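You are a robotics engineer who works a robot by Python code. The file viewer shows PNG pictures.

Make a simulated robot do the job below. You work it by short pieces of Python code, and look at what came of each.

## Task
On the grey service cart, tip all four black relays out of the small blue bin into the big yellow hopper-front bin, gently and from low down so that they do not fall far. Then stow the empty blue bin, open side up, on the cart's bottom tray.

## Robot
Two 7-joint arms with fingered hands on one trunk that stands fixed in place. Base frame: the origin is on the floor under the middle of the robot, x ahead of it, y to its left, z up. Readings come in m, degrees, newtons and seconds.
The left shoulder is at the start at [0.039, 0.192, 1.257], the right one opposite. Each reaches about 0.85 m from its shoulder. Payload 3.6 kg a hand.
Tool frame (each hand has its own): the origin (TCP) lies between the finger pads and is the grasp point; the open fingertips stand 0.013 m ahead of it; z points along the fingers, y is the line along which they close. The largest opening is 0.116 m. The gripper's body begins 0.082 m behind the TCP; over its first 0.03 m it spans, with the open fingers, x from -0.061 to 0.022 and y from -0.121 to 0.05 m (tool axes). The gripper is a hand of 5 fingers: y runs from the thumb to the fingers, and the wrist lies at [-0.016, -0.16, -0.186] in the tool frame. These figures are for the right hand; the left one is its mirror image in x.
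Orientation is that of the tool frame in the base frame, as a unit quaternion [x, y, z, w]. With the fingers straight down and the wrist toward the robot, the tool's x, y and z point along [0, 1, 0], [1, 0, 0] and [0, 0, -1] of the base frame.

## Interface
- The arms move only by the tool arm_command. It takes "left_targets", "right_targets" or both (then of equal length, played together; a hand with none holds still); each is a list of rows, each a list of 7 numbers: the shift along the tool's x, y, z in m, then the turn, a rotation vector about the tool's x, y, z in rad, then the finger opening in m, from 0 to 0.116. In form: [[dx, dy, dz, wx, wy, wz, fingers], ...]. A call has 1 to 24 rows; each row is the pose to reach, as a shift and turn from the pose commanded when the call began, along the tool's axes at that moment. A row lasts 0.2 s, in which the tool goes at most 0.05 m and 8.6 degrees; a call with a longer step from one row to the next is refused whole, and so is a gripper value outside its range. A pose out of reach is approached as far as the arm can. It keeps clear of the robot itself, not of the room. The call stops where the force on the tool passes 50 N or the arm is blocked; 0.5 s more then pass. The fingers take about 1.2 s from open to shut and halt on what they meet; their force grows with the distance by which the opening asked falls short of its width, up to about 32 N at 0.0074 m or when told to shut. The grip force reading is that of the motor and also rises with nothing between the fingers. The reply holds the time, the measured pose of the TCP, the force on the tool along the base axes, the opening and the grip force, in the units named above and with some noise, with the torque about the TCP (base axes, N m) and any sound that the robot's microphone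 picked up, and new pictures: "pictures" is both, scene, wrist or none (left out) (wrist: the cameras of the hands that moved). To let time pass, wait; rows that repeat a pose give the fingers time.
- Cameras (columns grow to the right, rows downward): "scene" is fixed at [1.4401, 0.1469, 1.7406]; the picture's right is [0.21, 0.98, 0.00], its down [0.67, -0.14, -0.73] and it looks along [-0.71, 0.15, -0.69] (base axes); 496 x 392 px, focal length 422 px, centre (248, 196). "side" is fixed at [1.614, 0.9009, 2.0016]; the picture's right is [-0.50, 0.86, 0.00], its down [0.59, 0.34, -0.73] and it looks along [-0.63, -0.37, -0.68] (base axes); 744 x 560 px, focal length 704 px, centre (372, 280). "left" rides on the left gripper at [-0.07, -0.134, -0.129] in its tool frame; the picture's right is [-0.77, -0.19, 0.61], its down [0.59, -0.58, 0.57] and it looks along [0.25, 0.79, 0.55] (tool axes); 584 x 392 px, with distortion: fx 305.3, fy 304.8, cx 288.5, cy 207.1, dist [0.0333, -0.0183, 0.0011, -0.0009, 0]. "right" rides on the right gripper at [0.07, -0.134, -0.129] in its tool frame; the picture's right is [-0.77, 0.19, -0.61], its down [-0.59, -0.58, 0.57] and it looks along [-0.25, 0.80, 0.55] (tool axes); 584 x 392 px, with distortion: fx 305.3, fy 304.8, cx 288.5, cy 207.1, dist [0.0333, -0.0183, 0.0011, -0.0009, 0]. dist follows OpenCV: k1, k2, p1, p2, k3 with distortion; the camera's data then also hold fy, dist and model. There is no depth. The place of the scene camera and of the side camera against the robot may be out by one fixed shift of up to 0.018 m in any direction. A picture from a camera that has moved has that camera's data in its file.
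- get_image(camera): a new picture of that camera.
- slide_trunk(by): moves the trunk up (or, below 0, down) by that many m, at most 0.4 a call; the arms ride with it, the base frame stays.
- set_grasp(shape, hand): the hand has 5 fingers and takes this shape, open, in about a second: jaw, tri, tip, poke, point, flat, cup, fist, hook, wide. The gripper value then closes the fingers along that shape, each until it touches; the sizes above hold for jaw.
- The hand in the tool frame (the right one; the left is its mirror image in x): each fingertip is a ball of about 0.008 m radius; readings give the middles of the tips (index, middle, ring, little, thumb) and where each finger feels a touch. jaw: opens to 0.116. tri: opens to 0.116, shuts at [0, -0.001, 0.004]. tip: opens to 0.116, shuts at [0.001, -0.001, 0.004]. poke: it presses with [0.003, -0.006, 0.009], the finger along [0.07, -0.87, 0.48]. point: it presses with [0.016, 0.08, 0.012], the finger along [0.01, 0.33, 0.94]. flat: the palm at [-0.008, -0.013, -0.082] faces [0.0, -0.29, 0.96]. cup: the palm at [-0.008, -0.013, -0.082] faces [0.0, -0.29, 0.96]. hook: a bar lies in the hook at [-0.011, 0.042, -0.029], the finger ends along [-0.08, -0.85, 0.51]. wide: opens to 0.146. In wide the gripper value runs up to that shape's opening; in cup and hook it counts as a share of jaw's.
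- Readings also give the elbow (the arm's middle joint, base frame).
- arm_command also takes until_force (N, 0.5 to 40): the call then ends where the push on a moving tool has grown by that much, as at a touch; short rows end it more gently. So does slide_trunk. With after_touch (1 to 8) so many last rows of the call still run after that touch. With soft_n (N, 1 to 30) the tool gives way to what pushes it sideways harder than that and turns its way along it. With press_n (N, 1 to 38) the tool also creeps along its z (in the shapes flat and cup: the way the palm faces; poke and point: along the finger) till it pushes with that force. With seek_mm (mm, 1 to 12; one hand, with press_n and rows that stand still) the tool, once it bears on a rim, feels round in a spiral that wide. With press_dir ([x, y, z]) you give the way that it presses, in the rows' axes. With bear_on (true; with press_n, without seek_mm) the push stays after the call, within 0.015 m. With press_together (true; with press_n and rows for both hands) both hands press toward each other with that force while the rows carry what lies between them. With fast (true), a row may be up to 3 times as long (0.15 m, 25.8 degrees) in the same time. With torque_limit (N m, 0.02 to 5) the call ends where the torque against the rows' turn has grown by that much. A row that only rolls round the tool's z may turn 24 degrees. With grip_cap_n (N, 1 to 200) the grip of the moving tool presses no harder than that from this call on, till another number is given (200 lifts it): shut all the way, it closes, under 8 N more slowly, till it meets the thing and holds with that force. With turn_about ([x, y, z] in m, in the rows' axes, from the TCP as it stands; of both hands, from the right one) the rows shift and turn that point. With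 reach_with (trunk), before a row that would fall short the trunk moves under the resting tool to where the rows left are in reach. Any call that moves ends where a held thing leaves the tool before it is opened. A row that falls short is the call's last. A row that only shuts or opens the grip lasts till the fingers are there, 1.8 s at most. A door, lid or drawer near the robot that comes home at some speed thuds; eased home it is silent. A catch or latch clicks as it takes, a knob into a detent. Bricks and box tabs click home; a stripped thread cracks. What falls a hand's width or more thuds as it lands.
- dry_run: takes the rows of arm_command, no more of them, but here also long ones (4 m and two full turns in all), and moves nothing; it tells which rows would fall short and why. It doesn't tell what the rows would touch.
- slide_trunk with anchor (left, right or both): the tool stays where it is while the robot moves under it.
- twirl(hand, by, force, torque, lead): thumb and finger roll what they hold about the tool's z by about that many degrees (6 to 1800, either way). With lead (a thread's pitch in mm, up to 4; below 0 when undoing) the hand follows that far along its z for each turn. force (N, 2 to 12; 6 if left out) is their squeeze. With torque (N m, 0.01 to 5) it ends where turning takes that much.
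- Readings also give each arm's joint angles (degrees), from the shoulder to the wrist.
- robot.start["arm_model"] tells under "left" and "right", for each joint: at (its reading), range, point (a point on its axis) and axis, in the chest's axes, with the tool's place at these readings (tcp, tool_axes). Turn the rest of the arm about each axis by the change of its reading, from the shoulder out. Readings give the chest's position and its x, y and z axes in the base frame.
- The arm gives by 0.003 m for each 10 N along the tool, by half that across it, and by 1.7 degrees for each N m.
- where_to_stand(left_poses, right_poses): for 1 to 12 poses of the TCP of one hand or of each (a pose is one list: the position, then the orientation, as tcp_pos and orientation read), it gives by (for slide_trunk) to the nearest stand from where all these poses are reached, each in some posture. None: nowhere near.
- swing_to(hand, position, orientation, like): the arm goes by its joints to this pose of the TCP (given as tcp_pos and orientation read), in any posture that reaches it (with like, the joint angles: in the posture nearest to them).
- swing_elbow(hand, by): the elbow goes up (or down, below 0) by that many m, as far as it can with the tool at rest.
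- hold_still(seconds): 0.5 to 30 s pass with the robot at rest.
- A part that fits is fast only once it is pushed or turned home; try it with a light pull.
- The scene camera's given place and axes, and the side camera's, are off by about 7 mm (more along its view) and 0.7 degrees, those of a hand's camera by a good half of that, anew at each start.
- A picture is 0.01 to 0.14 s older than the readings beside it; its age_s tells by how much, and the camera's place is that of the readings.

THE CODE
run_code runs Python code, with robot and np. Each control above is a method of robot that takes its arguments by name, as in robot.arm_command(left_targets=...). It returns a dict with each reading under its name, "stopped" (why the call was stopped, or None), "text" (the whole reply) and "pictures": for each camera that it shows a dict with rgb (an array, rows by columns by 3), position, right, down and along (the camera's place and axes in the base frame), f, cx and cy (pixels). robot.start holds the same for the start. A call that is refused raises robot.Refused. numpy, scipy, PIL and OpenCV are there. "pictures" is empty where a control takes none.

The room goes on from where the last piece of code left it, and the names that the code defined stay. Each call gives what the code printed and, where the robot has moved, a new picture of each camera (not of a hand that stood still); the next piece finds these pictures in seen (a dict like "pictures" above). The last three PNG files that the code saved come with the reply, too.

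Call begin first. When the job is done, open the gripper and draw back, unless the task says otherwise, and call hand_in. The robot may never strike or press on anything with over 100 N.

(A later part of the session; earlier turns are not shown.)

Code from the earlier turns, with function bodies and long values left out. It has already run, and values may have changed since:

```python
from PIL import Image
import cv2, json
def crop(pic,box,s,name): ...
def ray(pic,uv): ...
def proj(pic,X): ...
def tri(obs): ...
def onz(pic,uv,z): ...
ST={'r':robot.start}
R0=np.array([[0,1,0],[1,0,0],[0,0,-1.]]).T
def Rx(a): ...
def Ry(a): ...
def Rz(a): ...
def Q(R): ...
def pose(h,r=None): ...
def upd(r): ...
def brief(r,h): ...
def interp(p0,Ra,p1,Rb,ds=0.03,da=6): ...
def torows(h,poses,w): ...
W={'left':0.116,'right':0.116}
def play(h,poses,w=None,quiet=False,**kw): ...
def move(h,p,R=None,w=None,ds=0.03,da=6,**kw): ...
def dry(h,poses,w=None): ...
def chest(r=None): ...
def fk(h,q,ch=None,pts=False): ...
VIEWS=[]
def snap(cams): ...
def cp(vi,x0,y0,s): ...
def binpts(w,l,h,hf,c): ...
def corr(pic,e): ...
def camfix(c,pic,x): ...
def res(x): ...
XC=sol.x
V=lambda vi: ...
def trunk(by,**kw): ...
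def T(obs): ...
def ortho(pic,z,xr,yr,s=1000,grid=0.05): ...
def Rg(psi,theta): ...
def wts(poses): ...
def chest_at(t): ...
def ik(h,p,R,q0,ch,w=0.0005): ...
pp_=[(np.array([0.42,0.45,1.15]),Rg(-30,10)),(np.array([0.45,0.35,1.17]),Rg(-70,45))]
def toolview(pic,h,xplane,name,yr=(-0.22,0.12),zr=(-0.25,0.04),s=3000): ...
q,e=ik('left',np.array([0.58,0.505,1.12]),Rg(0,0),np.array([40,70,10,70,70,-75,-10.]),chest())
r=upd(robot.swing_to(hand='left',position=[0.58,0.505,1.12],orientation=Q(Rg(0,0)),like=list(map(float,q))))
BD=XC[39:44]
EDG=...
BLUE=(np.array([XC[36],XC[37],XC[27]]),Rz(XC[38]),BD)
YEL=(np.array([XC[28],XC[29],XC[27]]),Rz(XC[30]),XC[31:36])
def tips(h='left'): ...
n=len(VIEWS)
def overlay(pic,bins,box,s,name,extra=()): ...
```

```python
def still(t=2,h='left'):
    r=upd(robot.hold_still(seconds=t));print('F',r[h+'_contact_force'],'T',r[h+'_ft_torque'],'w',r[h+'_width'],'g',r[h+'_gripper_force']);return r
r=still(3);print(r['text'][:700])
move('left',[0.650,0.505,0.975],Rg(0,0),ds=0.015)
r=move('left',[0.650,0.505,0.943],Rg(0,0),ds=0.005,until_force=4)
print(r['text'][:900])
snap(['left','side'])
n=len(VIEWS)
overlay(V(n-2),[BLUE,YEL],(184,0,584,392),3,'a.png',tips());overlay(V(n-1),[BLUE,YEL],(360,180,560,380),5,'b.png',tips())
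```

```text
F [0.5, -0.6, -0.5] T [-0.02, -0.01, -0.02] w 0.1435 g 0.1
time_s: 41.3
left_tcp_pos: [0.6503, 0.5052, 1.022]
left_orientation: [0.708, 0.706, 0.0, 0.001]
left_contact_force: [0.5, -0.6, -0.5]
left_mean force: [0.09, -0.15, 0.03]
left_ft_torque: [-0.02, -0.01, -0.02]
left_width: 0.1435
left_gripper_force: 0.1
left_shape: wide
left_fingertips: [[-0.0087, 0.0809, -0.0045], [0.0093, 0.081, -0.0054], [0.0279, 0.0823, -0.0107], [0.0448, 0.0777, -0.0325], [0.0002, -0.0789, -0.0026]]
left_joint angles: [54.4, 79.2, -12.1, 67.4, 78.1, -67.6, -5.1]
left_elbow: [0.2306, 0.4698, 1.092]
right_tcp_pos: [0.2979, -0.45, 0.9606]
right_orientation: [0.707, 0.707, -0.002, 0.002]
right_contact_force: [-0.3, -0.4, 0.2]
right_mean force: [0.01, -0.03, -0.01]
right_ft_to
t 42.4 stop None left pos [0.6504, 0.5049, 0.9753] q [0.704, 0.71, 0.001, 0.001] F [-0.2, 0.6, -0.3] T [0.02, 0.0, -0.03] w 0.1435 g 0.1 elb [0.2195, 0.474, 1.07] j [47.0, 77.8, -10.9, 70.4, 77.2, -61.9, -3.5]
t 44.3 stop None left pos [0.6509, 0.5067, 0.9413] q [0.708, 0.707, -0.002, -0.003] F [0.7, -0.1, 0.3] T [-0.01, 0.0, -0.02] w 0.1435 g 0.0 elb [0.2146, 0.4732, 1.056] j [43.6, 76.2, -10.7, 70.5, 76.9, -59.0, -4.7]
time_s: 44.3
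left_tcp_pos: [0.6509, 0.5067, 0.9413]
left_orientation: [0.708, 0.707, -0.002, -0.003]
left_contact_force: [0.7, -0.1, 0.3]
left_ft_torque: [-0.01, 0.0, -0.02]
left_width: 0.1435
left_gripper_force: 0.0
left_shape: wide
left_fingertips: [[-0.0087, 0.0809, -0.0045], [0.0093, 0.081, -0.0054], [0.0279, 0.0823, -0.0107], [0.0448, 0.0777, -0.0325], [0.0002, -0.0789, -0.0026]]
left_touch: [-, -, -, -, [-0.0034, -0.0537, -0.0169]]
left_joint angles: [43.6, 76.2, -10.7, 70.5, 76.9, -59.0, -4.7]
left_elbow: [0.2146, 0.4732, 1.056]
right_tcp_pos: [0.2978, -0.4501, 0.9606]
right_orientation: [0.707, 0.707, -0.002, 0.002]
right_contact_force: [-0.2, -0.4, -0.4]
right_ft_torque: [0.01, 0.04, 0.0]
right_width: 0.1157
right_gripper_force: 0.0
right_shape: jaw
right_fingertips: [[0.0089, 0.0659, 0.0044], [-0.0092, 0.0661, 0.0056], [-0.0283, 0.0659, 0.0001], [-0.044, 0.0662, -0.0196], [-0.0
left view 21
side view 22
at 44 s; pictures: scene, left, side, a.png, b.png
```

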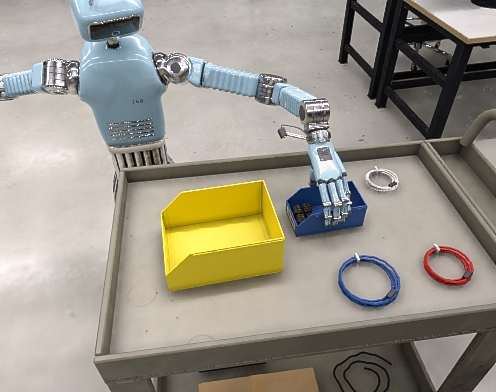

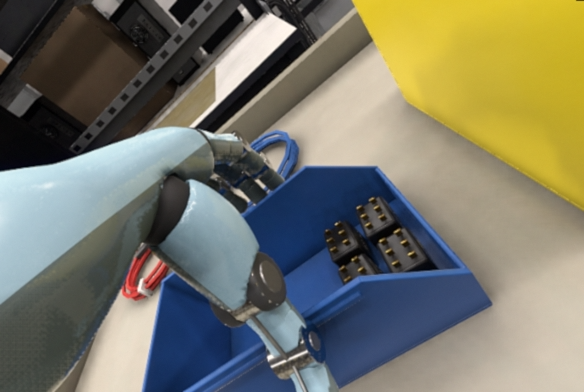

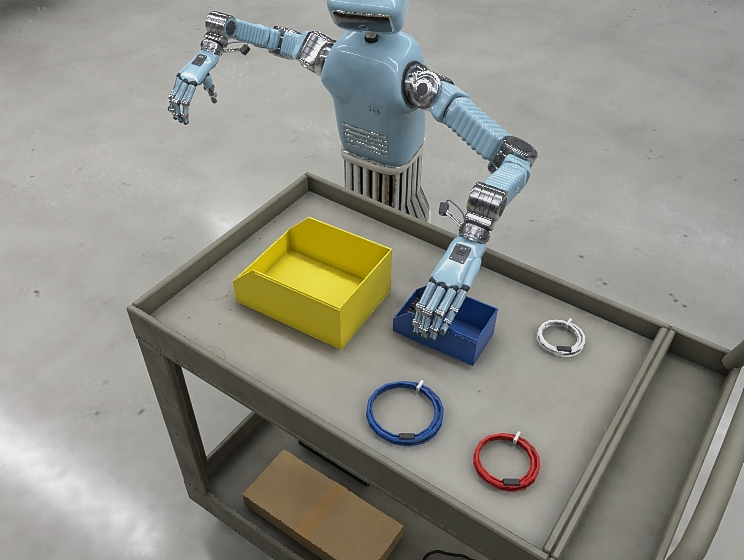

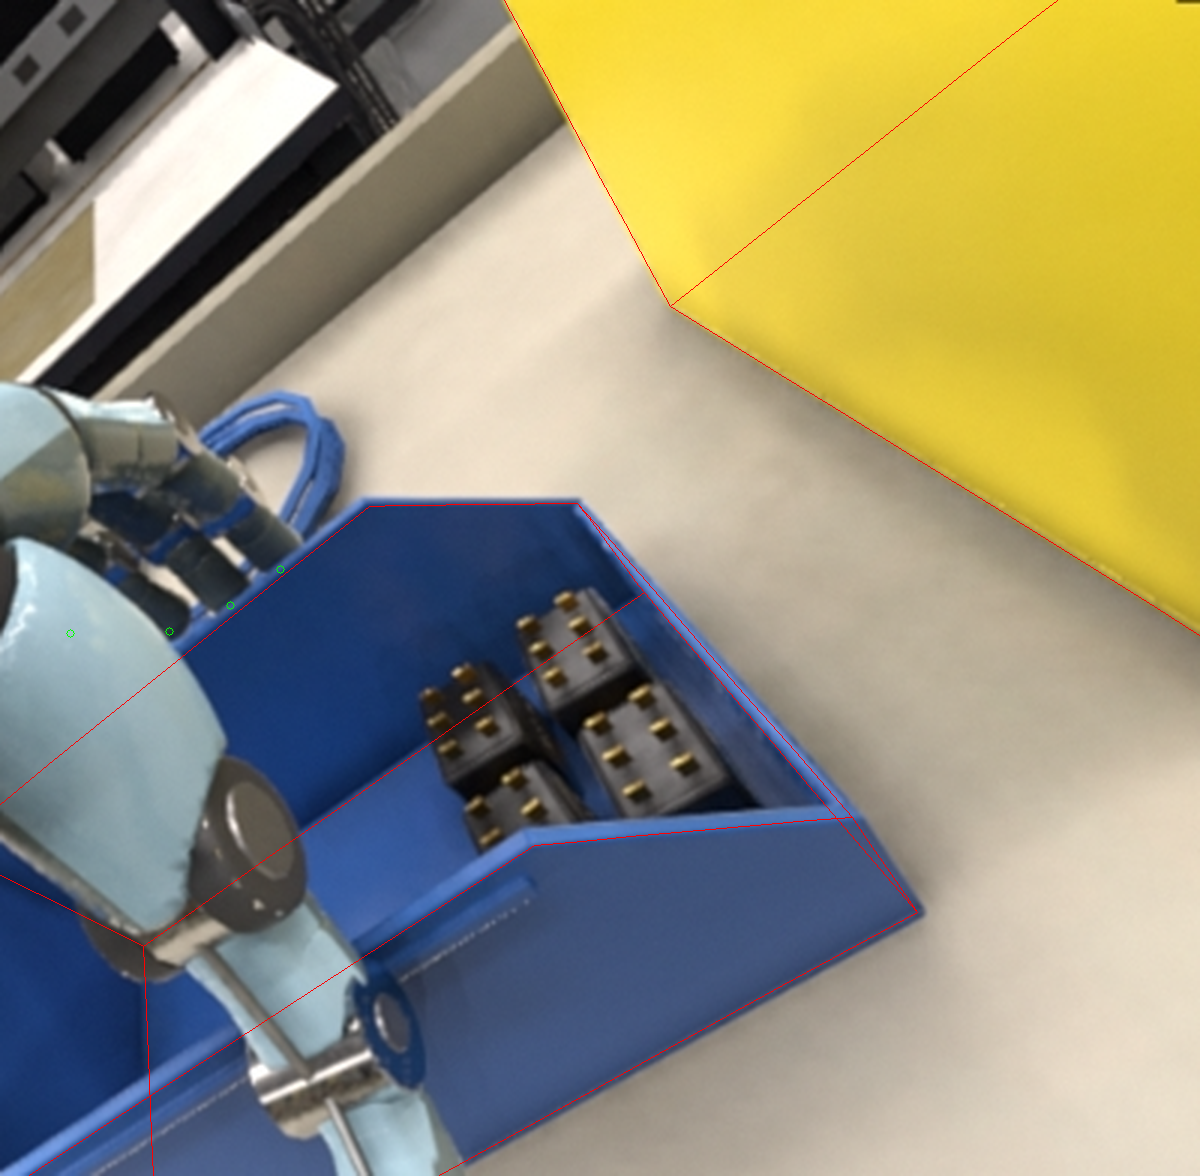

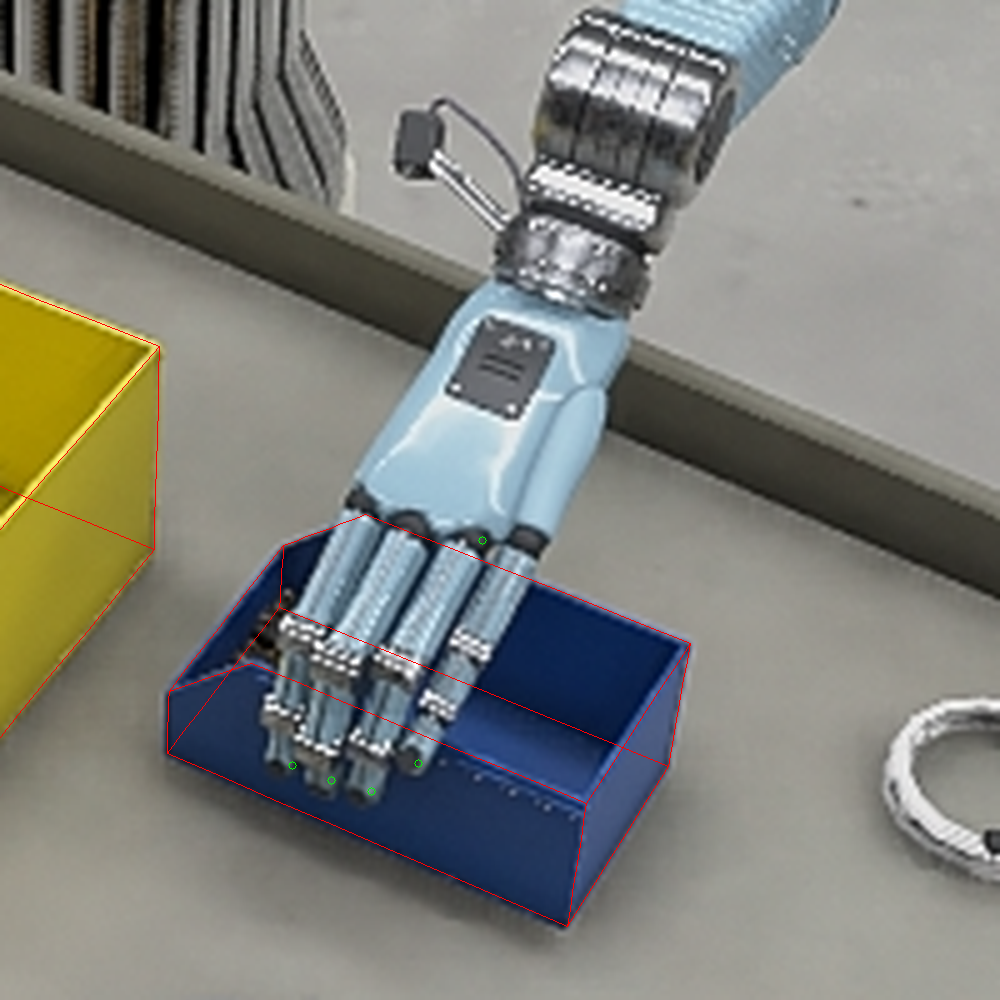

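```python
def info(r,h='left'):
    for l in r['text'].split('\n'):
        if l.startswith(h) and any(k in l for k in('touch','fingertips','mean','width','gripper','torque')) or not(l.startswith('left') or l.startswith('right') or l.startswith('chest') or l.startswith('trunk')):print('  ',l)
def grip(w,h='left',n=3,**kw):
    W[h]=w;r=upd(robot.arm_command(**{h+'_targets':[[0,0,0,0,0,0,w]]*n},**kw));brief(r,h);info(r,h);return r
grip(0.122,n=2)
r=grip(0.09,n=4,grip_cap_n=18)
snap(['left'])
overlay(V(len(VIEWS)-1),[BLUE,YEL],(184,0,584,392),3,'a.png',tips())
```

```text
t 46.4 stop None left pos [0.6478, 0.5053, 0.9424] q [0.707, 0.707, 0.0, -0.003] F [0.1, -0.4, 1.4] T [0.02, -0.03, 0.02] w 0.1036 g 0.8 elb [0.2124, 0.4728, 1.0566] j [43.0, 76.4, -10.4, 70.9, 77.0, -58.8, -4.6]
   time_s: 46.4
   left_mean force: [0.21, 0.04, 0.99]
   left_ft_torque: [0.02, -0.03, 0.02]
   left_width: 0.1036
   left_gripper_force: 0.8
   left_fingertips: [[-0.0087, 0.0609, 0.0055], [0.0101, 0.0605, 0.0053], [0.0284, 0.0623, 0.0003], [0.0439, 0.062, -0.0167], [-0.0003, -0.0589, 0.0041]]
   left_touch: [[-0.0077, 0.0544, 0.0055], [0.01, 0.0534, 0.0052], -, [0.0454, 0.0552, -0.0177], [0.0002, -0.0511, 0.0046]]
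t 48.3 stop None left pos [0.6511, 0.504, 0.9418] q [0.707, 0.707, 0.0, -0.003] F [-0.9, -0.6, -1.0] T [0.04, -0.05, 0.02] w 0.1025 g 18.3 elb [0.2153, 0.4759, 1.0529] j [43.4, 76.3, -10.6, 70.6, 76.9, -59.0, -4.7]
   time_s: 48.3
   left_mean force: [-0.14, -0.28, 0.25]
   left_ft_torque: [0.04, -0.05, 0.02]
   left_width: 0.1025
   left_gripper_force: 18.3
   left_fingertips: [[-0.0076, 0.0586, 0.0052], [0.0098, 0.0593, 0.0042], [0.0279, 0.0611, -0.0007], [0.0439, 0.062, -0.0167], [0.0002, -0.0564, 0.0038]]
   left_touch: [[-0.0075, 0.054, 0.0048], [0.0105, 0.0538, 0.0049], [0.0284, 0.0556, 0.0005], [0.0454, 0.0554, -0.0178], [0.0002, -0.0505, 0.0041]]
left view 23
at 48 s; pictures: scene, left, side, a.png
```

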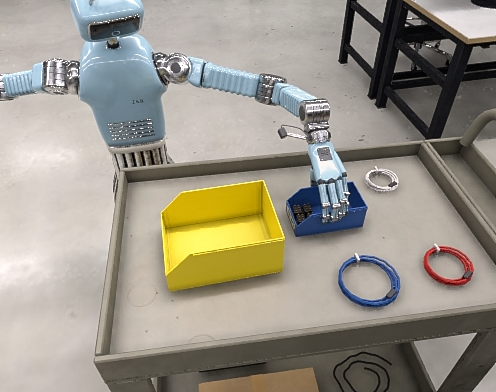

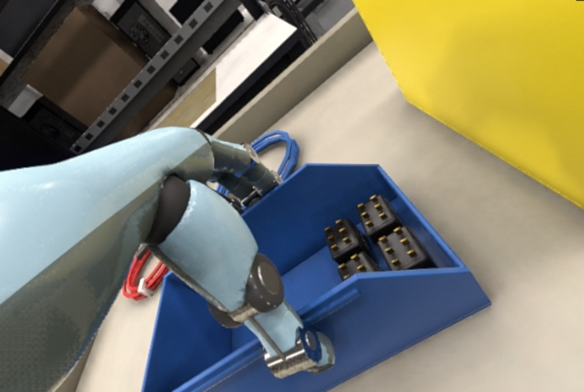

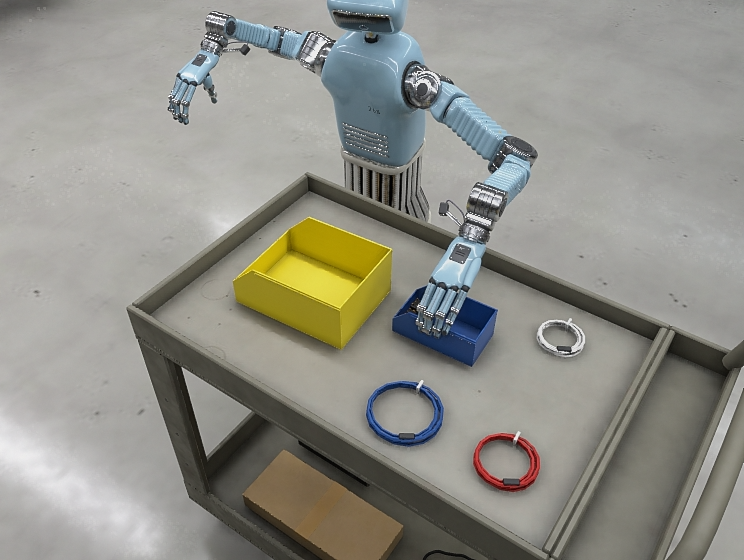

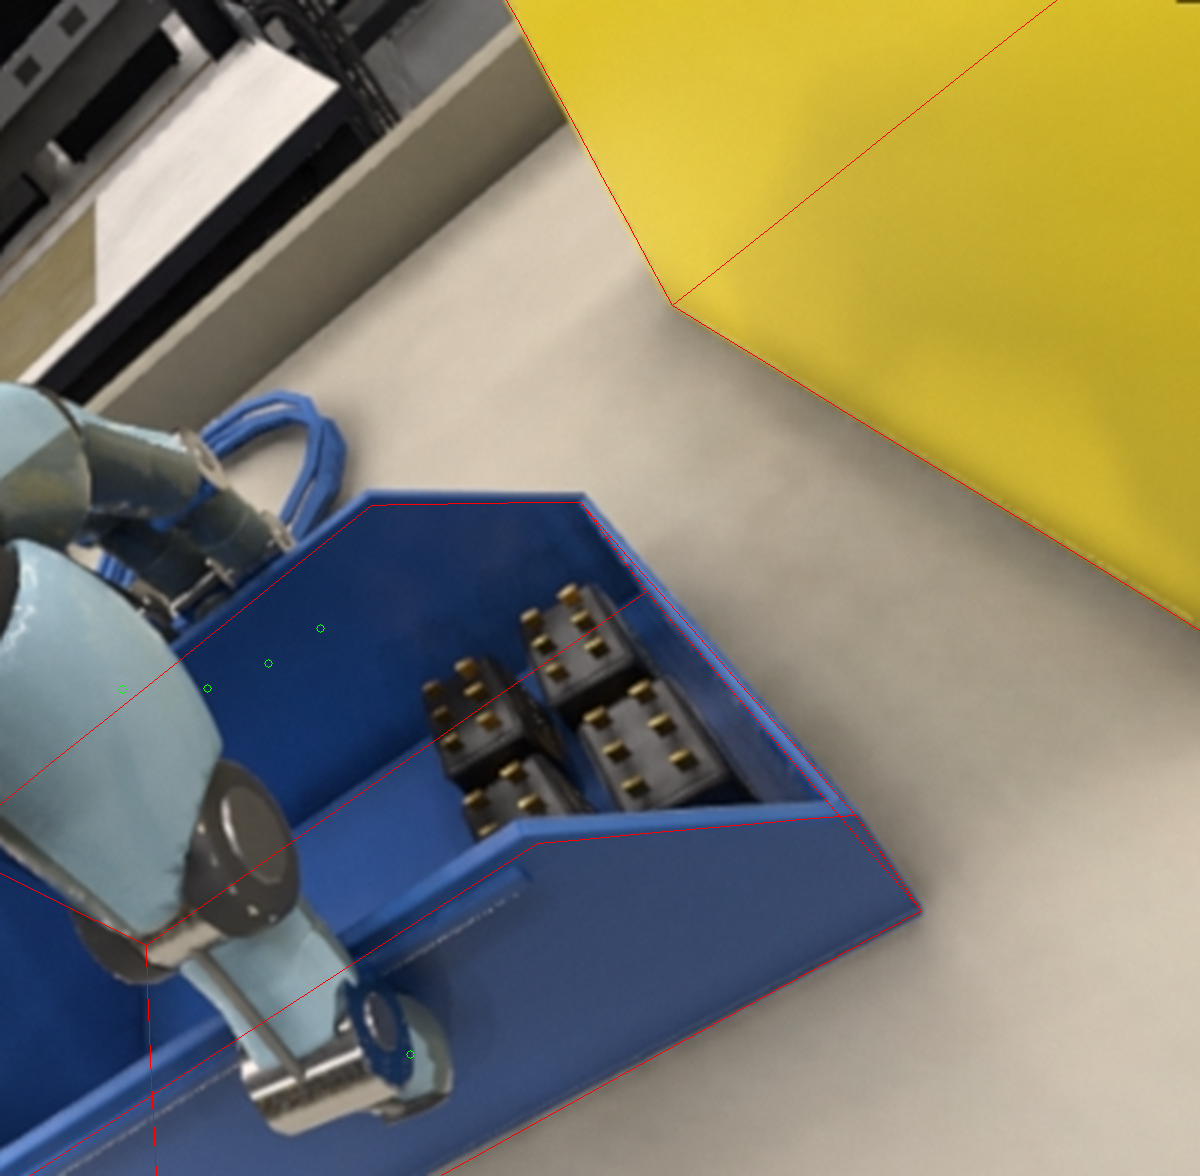

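```python
p,R=pose('left')
r=move('left',p+[0,0,0.025],R,ds=0.005);info(r)
def ft(n=12,h='left'):
    Fs=[];Ts=[]
    for i in range(n):
        r=upd(robot.hold_still(seconds=0.5));Fs.append(r[h+'_mean force']);Ts.append(r[h+'_ft_torque'])
    print('F',np.mean(Fs,0),'T',np.mean(Ts,0),'+-',np.std(Ts,0)/np.sqrt(n));return r
r=ft();info(r)
snap(['left'])
B2=(BLUE[0]+[0.001,0,pose('left')[0][2]-0.9418],BLUE[1],BD)
overlay(V(len(VIEWS)-1),[B2,YEL],(184,0,584,392),3,'a.png',tips())
```

```text
t 49.7 stop None left pos [0.6498, 0.5046, 0.9663] q [0.708, 0.707, -0.002, -0.004] F [-0.7, 0.0, -2.6] T [0.04, -0.01, -0.03] w 0.1026 g 17.9 elb [0.2199, 0.4724, 1.0693] j [46.5, 77.2, -10.8, 69.9, 77.2, -61.9, -4.6]
   time_s: 49.7
   left_ft_torque: [0.04, -0.01, -0.03]
   left_width: 0.1026
   left_gripper_force: 17.9
   left_fingertips: [[-0.0076, 0.0586, 0.0052], [0.0098, 0.0593, 0.0042], [0.0279, 0.0611, -0.0007], [0.0439, 0.062, -0.0167], [0.0002, -0.0564, 0.0038]]
   left_touch: [[-0.0076, 0.0544, 0.0046], [0.0106, 0.0537, 0.0046], [0.0287, 0.0545, 0.0005], [0.0453, 0.0544, -0.0178], [0.0006, -0.0514, 0.0038]]
F [-0.0508 -0.0417 -2.4492] T [ 0.045   0.0067 -0.0025] +- [0.0062 0.0054 0.0052]
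   time_s: 55.8
   left_mean force: [-0.04, -0.24, -2.86]
   left_ft_torque: [0.03, 0.01, 0.0]
   left_width: 0.1023
   left_gripper_force: 18.1
   left_fingertips: [[-0.0085, 0.0594, 0.0055], [0.0098, 0.0593, 0.0042], [0.0276, 0.0611, -0.0003], [0.0439, 0.0616, -0.0174], [-0.0006, -0.0575, 0.0033]]
   left_touch: [[-0.009, 0.0532, 0.0054], [0.0103, 0.0539, 0.0056], [0.0281, 0.0541, -0.0006], [0.0454, 0.0539, -0.0189], [0.0002, -0.051, 0.0032]]
left view 24
at 56 s; pictures: scene, left, side, a.png
```

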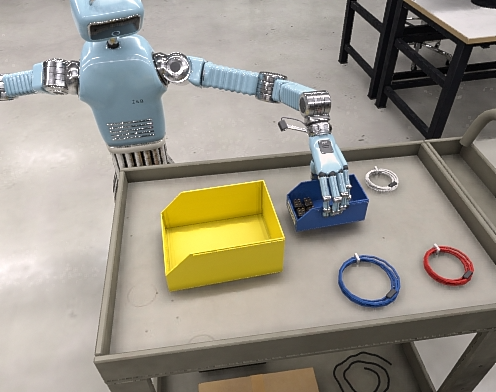

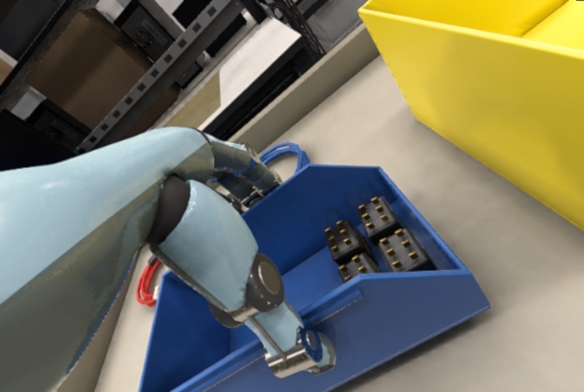

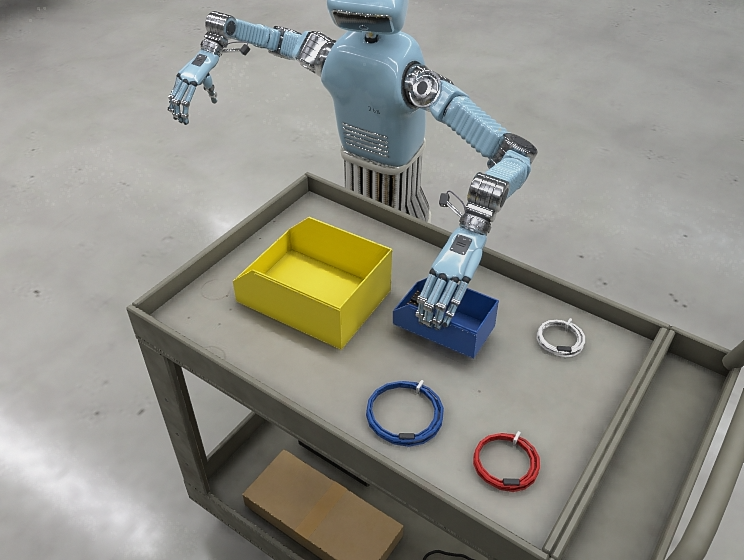

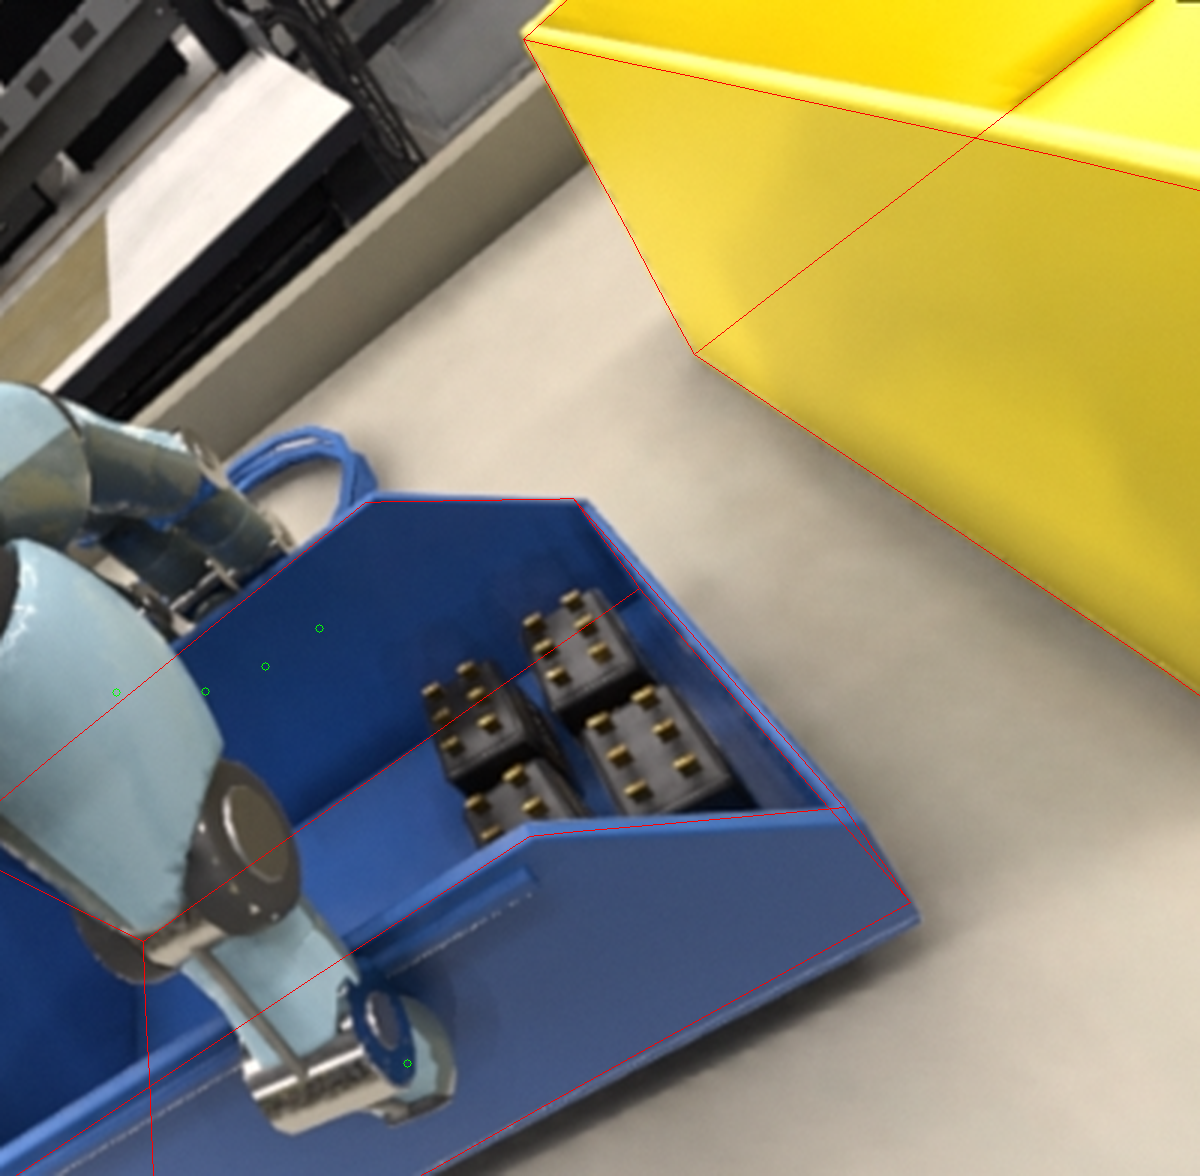

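```python
p,R=pose('left')
G=(R.T@(B2[0]-p),R.T@B2[1])   # bin pose in tool frame
def tool_for(bp,bR):
    Rt=bR@G[1].T;return bp-Rt@G[0],Rt
def bin_now():
    p,R=pose('left');return p+R@G[0],R@G[1],BD
ZT=XC[27]
tp,tR=tool_for(np.array([0.57,0.505,ZT+0.022]),Rz(25))
move('left',tp,tR,ds=0.012,da=3)
r=move('left',tp-[0,0,0.024],tR,ds=0.003,until_force=2.5);info(r)
r=still(1);info(r);print(bin_now())
```

```text
t 58.3 stop None left pos [0.575, 0.491, 0.9655] q [0.538, 0.843, -0.004, -0.002] F [1.3, -0.5, -2.4] T [0.01, 0.03, 0.02] w 0.1018 g 18.1 elb [0.1443, 0.4971, 1.1007] j [24.2, 89.9, -3.5, 100.5, 58.7, -65.2, 47.2]
t 60.8 stop stopped in row 9 (left hand): the force on the tool changed by as much as was asked; the commanded pose now lies on the row's line, as far along as the tool got left pos [0.5742, 0.4898, 0.9415] q [0.538, 0.843, -0.003, -0.002] F [-0.5, 0.1, -0.2] T [0.01, -0.01, 0.03] w 0.1019 g 17.8 elb [0.1404, 0.499, 1.0932] j [21.8, 88.2, -3.9, 101.2, 55.7, -63.1, 48.8]
   time_s: 60.8
   left_ft_torque: [0.01, -0.01, 0.03]
   left_width: 0.1019
   left_gripper_force: 17.8
   left_fingertips: [[-0.008, 0.0593, 0.0046], [0.0104, 0.06, 0.0045], [0.0282, 0.0617, 0.0007], [0.044, 0.0619, -0.0165], [-0.0006, -0.0575, 0.0033]]
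   left_touch: [[-0.0088, 0.0541, 0.0045], [0.0105, 0.0538, 0.0038], [0.0283, 0.0551, 0.0], [0.044, 0.055, -0.0183], [-0.0001, -0.0507, 0.0049]]
   stopped in row 9 (left hand): the force on the tool changed by as much as was asked; the commanded pose now lies on the row's line, as far along as the tool got
F [-0.6, 0.2, -2.1] T [0.07, -0.03, 0.01] w 0.1019 g 18.5
   time_s: 61.8
   left_mean force: [-0.17, 0.25, -1.7]
   left_ft_torque: [0.07, -0.03, 0.01]
   left_width: 0.1019
   left_gripper_force: 18.5
   left_fingertips: [[-0.008, 0.0593, 0.0046], [0.0104, 0.06, 0.0045], [0.0282, 0.0617, 0.0007], [0.044, 0.0619, -0.0165], [-0.0006, -0.0575, 0.0033]]
   left_touch: [[-0.0087, 0.0537, 0.0058], [0.0101, 0.0544, 0.0039], [0.0287, 0.0534, 0.0004], [0.0446, 0.0551, -0.0175], [0.0005, -0.0508, 0.0038]]
(array([0.5687, 0.5053, 0.8833]), array([[ 0.9064, -0.4223, -0.0023],
       [ 0.4223,  0.9064,  0.0019],
       [ 0.0013, -0.0027,  1.    ]]), array([0.1036, 0.1896, 0.0761, 0.0388, 0.0383]))
at 62 s; pictures: scene, left, side
```

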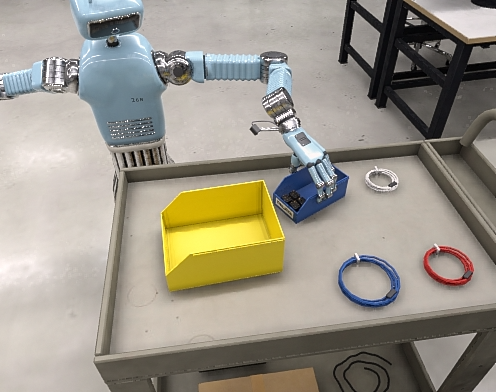

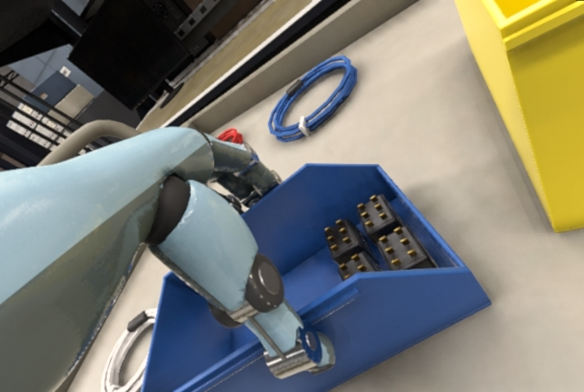

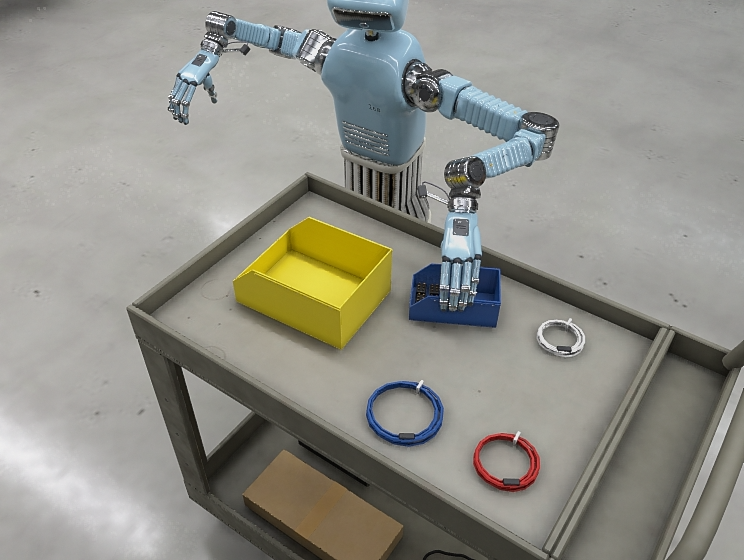

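```python
p,R=pose('left')
move('left',p-[0,0,0.001],R)
BLUE=bin_now();BLUE=(np.array([BLUE[0][0],BLUE[0][1],ZT]),Rz(25),BD)
grip(0.146,n=4)
p,R=pose('left');move('left',p+[0,0,0.05],R,ds=0.012)
snap(['left','side']);n=len(VIEWS)
overlay(V(n-2),[BLUE,YEL],(184,0,584,392),3,'a.png',tips())
HS=[(0,-0.06,0.003,.009),(-0.002,-0.063,-0.02,.011),(-0.004,-0.049,-0.05,.014),(-0.006,-0.042,-0.08,.017),(-0.003,-0.06,-0.10,.02)]
for x in(-0.011,0.01,0.03):HS+=[(x,0.06,0.004,.009),(x,0.075,-0.02,.011),(x,0.07,-0.06,.011),(x,0.045,-0.08,.011),(x,0.02,-0.097,.012)]
HS+=[(0.044,0.062,-0.017,.009),(0.047,0.05,-0.04,.01),(0.05,0.033,-0.06,.01)]
for x in(-0.002,0.02,0.041):HS+=[(x,0,-0.098,.02),(x,-0.035,-0.105,.02),(x,-0.075,-0.12,.02)]
HS+=[(0.016,-0.11,-0.148,.032),(0.016,-0.16,-0.186,.055),(-0.07,-0.134,-0.129,.024),(-0.04,-0.125,-0.14,.01)]
HS=np.array(HS)
from scipy.spatial import cKDTree
def binsurf(dims,st=0.004):
    w,l,h,hf,c=dims;pts=[]
    for y in np.linspace(-l/2,l/2,int(l/st)):
        top=min(h,hf+(y+l/2)*(h-hf)/c)
        for z in np.linspace(0,top,int(top/st)):pts+=[(-w/2,y,z),(w/2,y,z)]
        for x in np.linspace(-w/2,w/2,int(w/st)):pts.append((x,y,0.002))
    for x in np.linspace(-w/2,w/2,int(w/st)):
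        pts+=[(x,l/2,z) for z in np.linspace(0,h,int(h/st))]+[(x,-l/2,z) for z in np.linspace(0,hf,int(hf/st))]
    return np.array(pts)
YP=binsurf(YEL[2])@YEL[1].T+YEL[0];YT=cKDTree(YP);YW=cKDTree(YP[YP[:,2]>ZT+0.006]);BP=binsurf(BD,0.008)
CO=np.array([0.353,-0.04,0]);CR=Rz(-4.6)   # cart frame: near right corner
def boxd(X,lo,hi):
    Xc=(X-CO)@CR;d=np.maximum(np.array(lo)-Xc,Xc-np.array(hi));return np.linalg.norm(np.maximum(d,0),axis=-1)+np.minimum(d.max(-1),0)
CART=[((0,0,0.80),(0.62,1.15,ZT)),((0,0,0.80),(0.02,1.15,0.935)),((0,0,0.8),(0.62,0.02,0.935))]
def cartd(X):return np.min([boxd(X,*b) for b in CART],0)
LIP=np.array([0,-BD[1]/2,BD[3]])
def Ggrasp(a,s,d):
    Rt=Rx(-a)@R0;pt=np.array([0,-BD[1]/2+s,BD[2]-d]);return (-Rt.T@pt,Rt.T)
def pourpose(lip,psi,phi,G_):
    bR=Rz(psi)@Rx(phi);bp=np.array(lip)-bR@LIP;Rt=bR@G_[1].T;return bp-Rt@G_[0],Rt,bp,bR
def clear(tp,tR,bp,bR):
    X=HS[:,:3]@tR.T+tp
    return (YT.query(X)[0]-HS[:,3]).min(),(cartd(X)-HS[:,3]).min(),YW.query(BP@bR.T+bp)[0].min()
for a_,s_ in((20,0.12),(30,0.13),(35,0.14),(40,0.15)):
    G_=Ggrasp(a_,s_,0.016)
    for psi in(0,-15):
        print(a_,s_,psi,[np.round(clear(*pourpose([0.705,0.215,ZT+0.025],psi,phi,G_)),3).tolist() for phi in(70,90,110,125,140)])
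```

```text
t 62.2 stop None left pos [0.5732, 0.4912, 0.9404] q [0.539, 0.842, -0.002, -0.001] F [-1.2, 0.1, -0.4] T [0.02, -0.01, -0.02] w 0.1019 g 18.3 elb [0.141, 0.5009, 1.0942] j [21.5, 88.3, -3.7, 101.3, 55.7, -63.0, 48.8]
t 64.2 stop None left pos [0.5744, 0.4899, 0.9406] q [0.539, 0.842, -0.002, -0.002] F [-0.5, -0.5, -0.9] T [-0.03, -0.03, 0.0] w 0.1458 g 0.1 elb [0.141, 0.5009, 1.0942] j [21.4, 88.3, -3.7, 101.3, 55.7, -63.0, 48.8]
   time_s: 64.2
   left_mean force: [0.12, 0.13, 0.1]
   left_ft_torque: [-0.03, -0.03, 0.0]
   left_width: 0.1458
   left_gripper_force: 0.1
   left_fingertips: [[-0.0086, 0.0808, -0.0049], [0.0096, 0.0812, -0.0047], [0.0279, 0.0828, -0.0102], [0.0446, 0.0783, -0.0325], [0.0002, -0.0802, -0.0041]]
t 65.6 stop None left pos [0.5735, 0.4911, 0.9892] q [0.539, 0.842, -0.002, -0.002] F [0.2, 0.3, 0.0] T [-0.04, 0.01, 0.01] w 0.145 g 0.1 elb [0.1472, 0.4987, 1.1142] j [26.0, 91.4, -2.3, 99.9, 61.2, -67.3, 45.8]
left view 25
side view 26
20 0.12 0 [[0.026, 0.125, 0.049], [0.021, 0.088, 0.049], [0.015, 0.036, 0.049], [0.014, -0.027, 0.049], [-0.004, -0.063, 0.024]]
20 0.12 -15 [[0.028, 0.125, 0.031], [0.033, 0.099, 0.041], [0.017, 0.036, 0.039], [0.009, -0.017, 0.032], [-0.006, -0.063, 0.018]]
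30 0.13 0 [[0.036, 0.135, 0.049], [0.031, 0.113, 0.049], [0.019, 0.041, 0.049], [0.019, 0.014, 0.049], [0.006, -0.042, 0.024]]
30 0.13 -15 [[0.035, 0.135, 0.031], [0.04, 0.134, 0.041], [0.021, 0.069, 0.039], [0.01, 0.014, 0.032], [-0.002, -0.052, 0.018]]
35 0.14 0 [[0.042, 0.145, 0.049], [0.04, 0.132, 0.049], [0.026, 0.053, 0.049], [0.026, 0.003, 0.049], [0.012, -0.026, 0.024]]
35 0.14 -15 [[0.04, 0.145, 0.031], [0.049, 0.145, 0.041], [0.028, 0.078, 0.039], [0.014, 0.033, 0.032], [0.004, -0.04, 0.018]]
40 0.15 0 [[0.049, 0.155, 0.049], [0.049, 0.153, 0.049], [0.035, 0.07, 0.049], [0.035, 0.006, 0.049], [0.021, -0.016, 0.024]]
40 0.15 -15 [[0.046, 0.155, 0.031], [0.055, 0.155, 0.041], [0.037, 0.09, 0.039], [0.02, 0.035, 0.032], [0.012, -0.017, 0.018]]
at 66 s; pictures: scene, left, side, a.png
```

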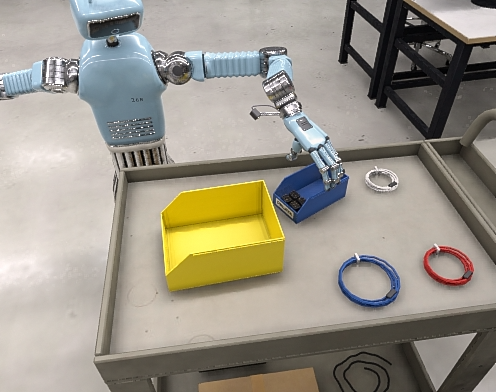

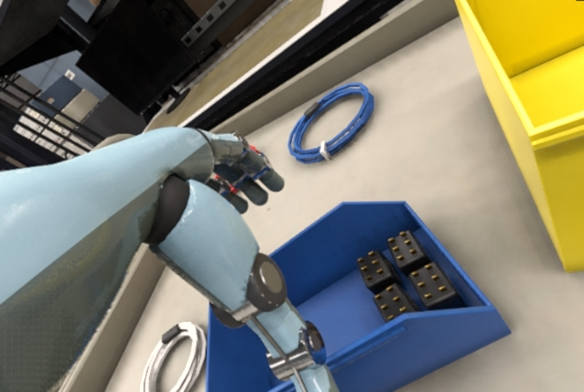

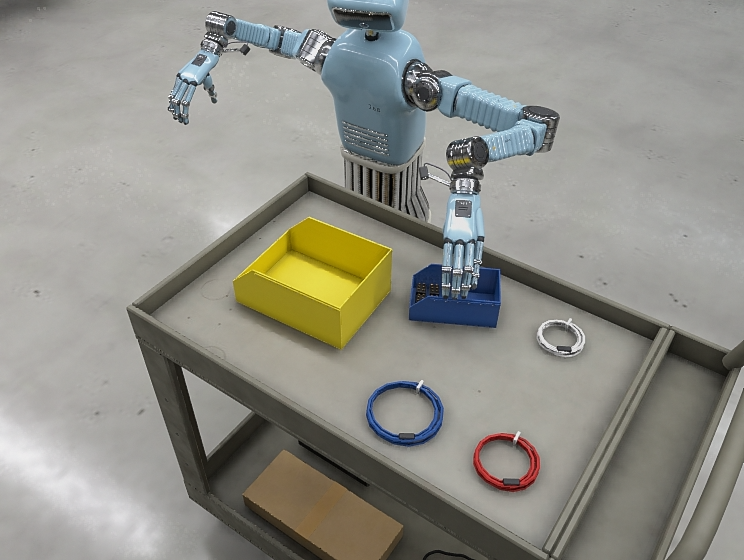

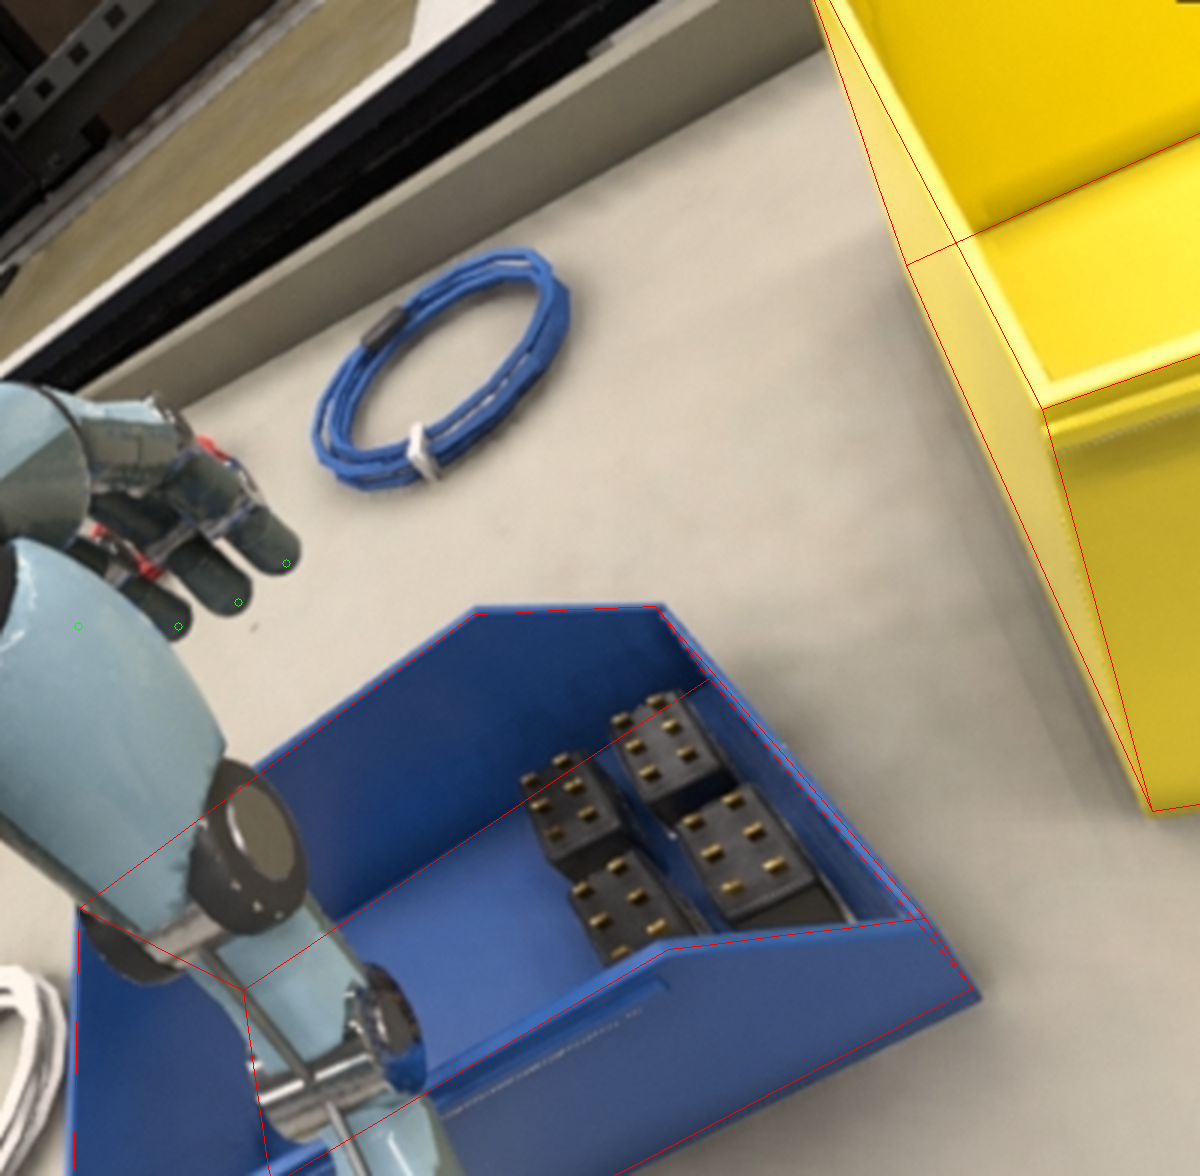

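```python
G=Ggrasp(45,0.142,0.013)
tp,tR=tool_for(BLUE[0],BLUE[1]);tp=tp-tR[:,1]*0.003
print(tp)
dry('left',[(tp+[0,0,0.07],tR),(tp,tR)])
p,R=pose('left');move('left',p+[0,0,0.03],R)
move('left',tp+[0,0,0.07],tR,ds=0.015,da=4)
move('left',tp+[0,0,0.025],tR,ds=0.012)
r=move('left',tp,tR,ds=0.004,until_force=3);info(r)
snap(['left','side']);n=len(VIEWS)
overlay(V(n-2),[BLUE,YEL],(184,0,584,392),3,'a.png',tips());overlay(V(n-1),[BLUE,YEL],(390,170,590,370),5,'b.png',tips())
```

```text
[0.5466 0.5469 0.9476]
every row is in reach
left fingertips at the last pose, as now bent (base frame): [[0.621, 0.578, 0.958], [0.616, 0.591, 0.945], [0.61, 0.606, 0.936], [0.594, 0.629, 0.939], [0.473, 0.515, 0.951]]
t 66.3 stop None left pos [0.573, 0.4913, 1.0188] q [0.539, 0.842, -0.003, -0.002] F [-0.6, -0.6, -0.6] T [-0.01, -0.01, 0.0] w 0.145 g 0.0 elb [0.1507, 0.4956, 1.1268] j [29.7, 92.9, -2.1, 98.7, 64.2, -70.3, 43.8]
t 69.1 stop None left pos [0.5481, 0.5475, 1.0179] q [0.498, 0.779, -0.203, 0.323] F [-0.4, 0.7, 0.4] T [0.03, 0.0, 0.05] w 0.145 g 0.1 elb [0.1039, 0.4919, 1.0191] j [7.8, 72.0, 35.0, 80.0, 91.4, -61.3, 24.9]
t 70.4 stop None left pos [0.5457, 0.5449, 0.9732] q [0.496, 0.779, -0.207, 0.323] F [0.3, -0.3, -0.9] T [0.01, -0.02, -0.03] w 0.145 g 0.0 elb [0.0963, 0.4863, 0.9956] j [6.1, 67.0, 34.1, 81.0, 90.0, -58.6, 22.1]
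t 72.3 stop None left pos [0.5461, 0.5474, 0.9464] q [0.496, 0.779, -0.207, 0.323] F [0.2, 0.0, 1.1] T [-0.02, 0.03, 0.01] w 0.145 g 0.1 elb [0.0985, 0.4797, 0.9764] j [6.2, 64.6, 32.9, 80.0, 89.5, -57.2, 19.4]
   time_s: 72.3
   left_ft_torque: [-0.02, 0.03, 0.01]
   left_width: 0.145
   left_gripper_force: 0.1
   left_fingertips: [[-0.0086, 0.0808, -0.0049], [0.0096, 0.0812, -0.0047], [0.0286, 0.0814, -0.0097], [0.0446, 0.0783, -0.0325], [0.0002, -0.0802, -0.0041]]
left view 27
side view 28
at 72 s; pictures: scene, left, side, a.png, b.png
```

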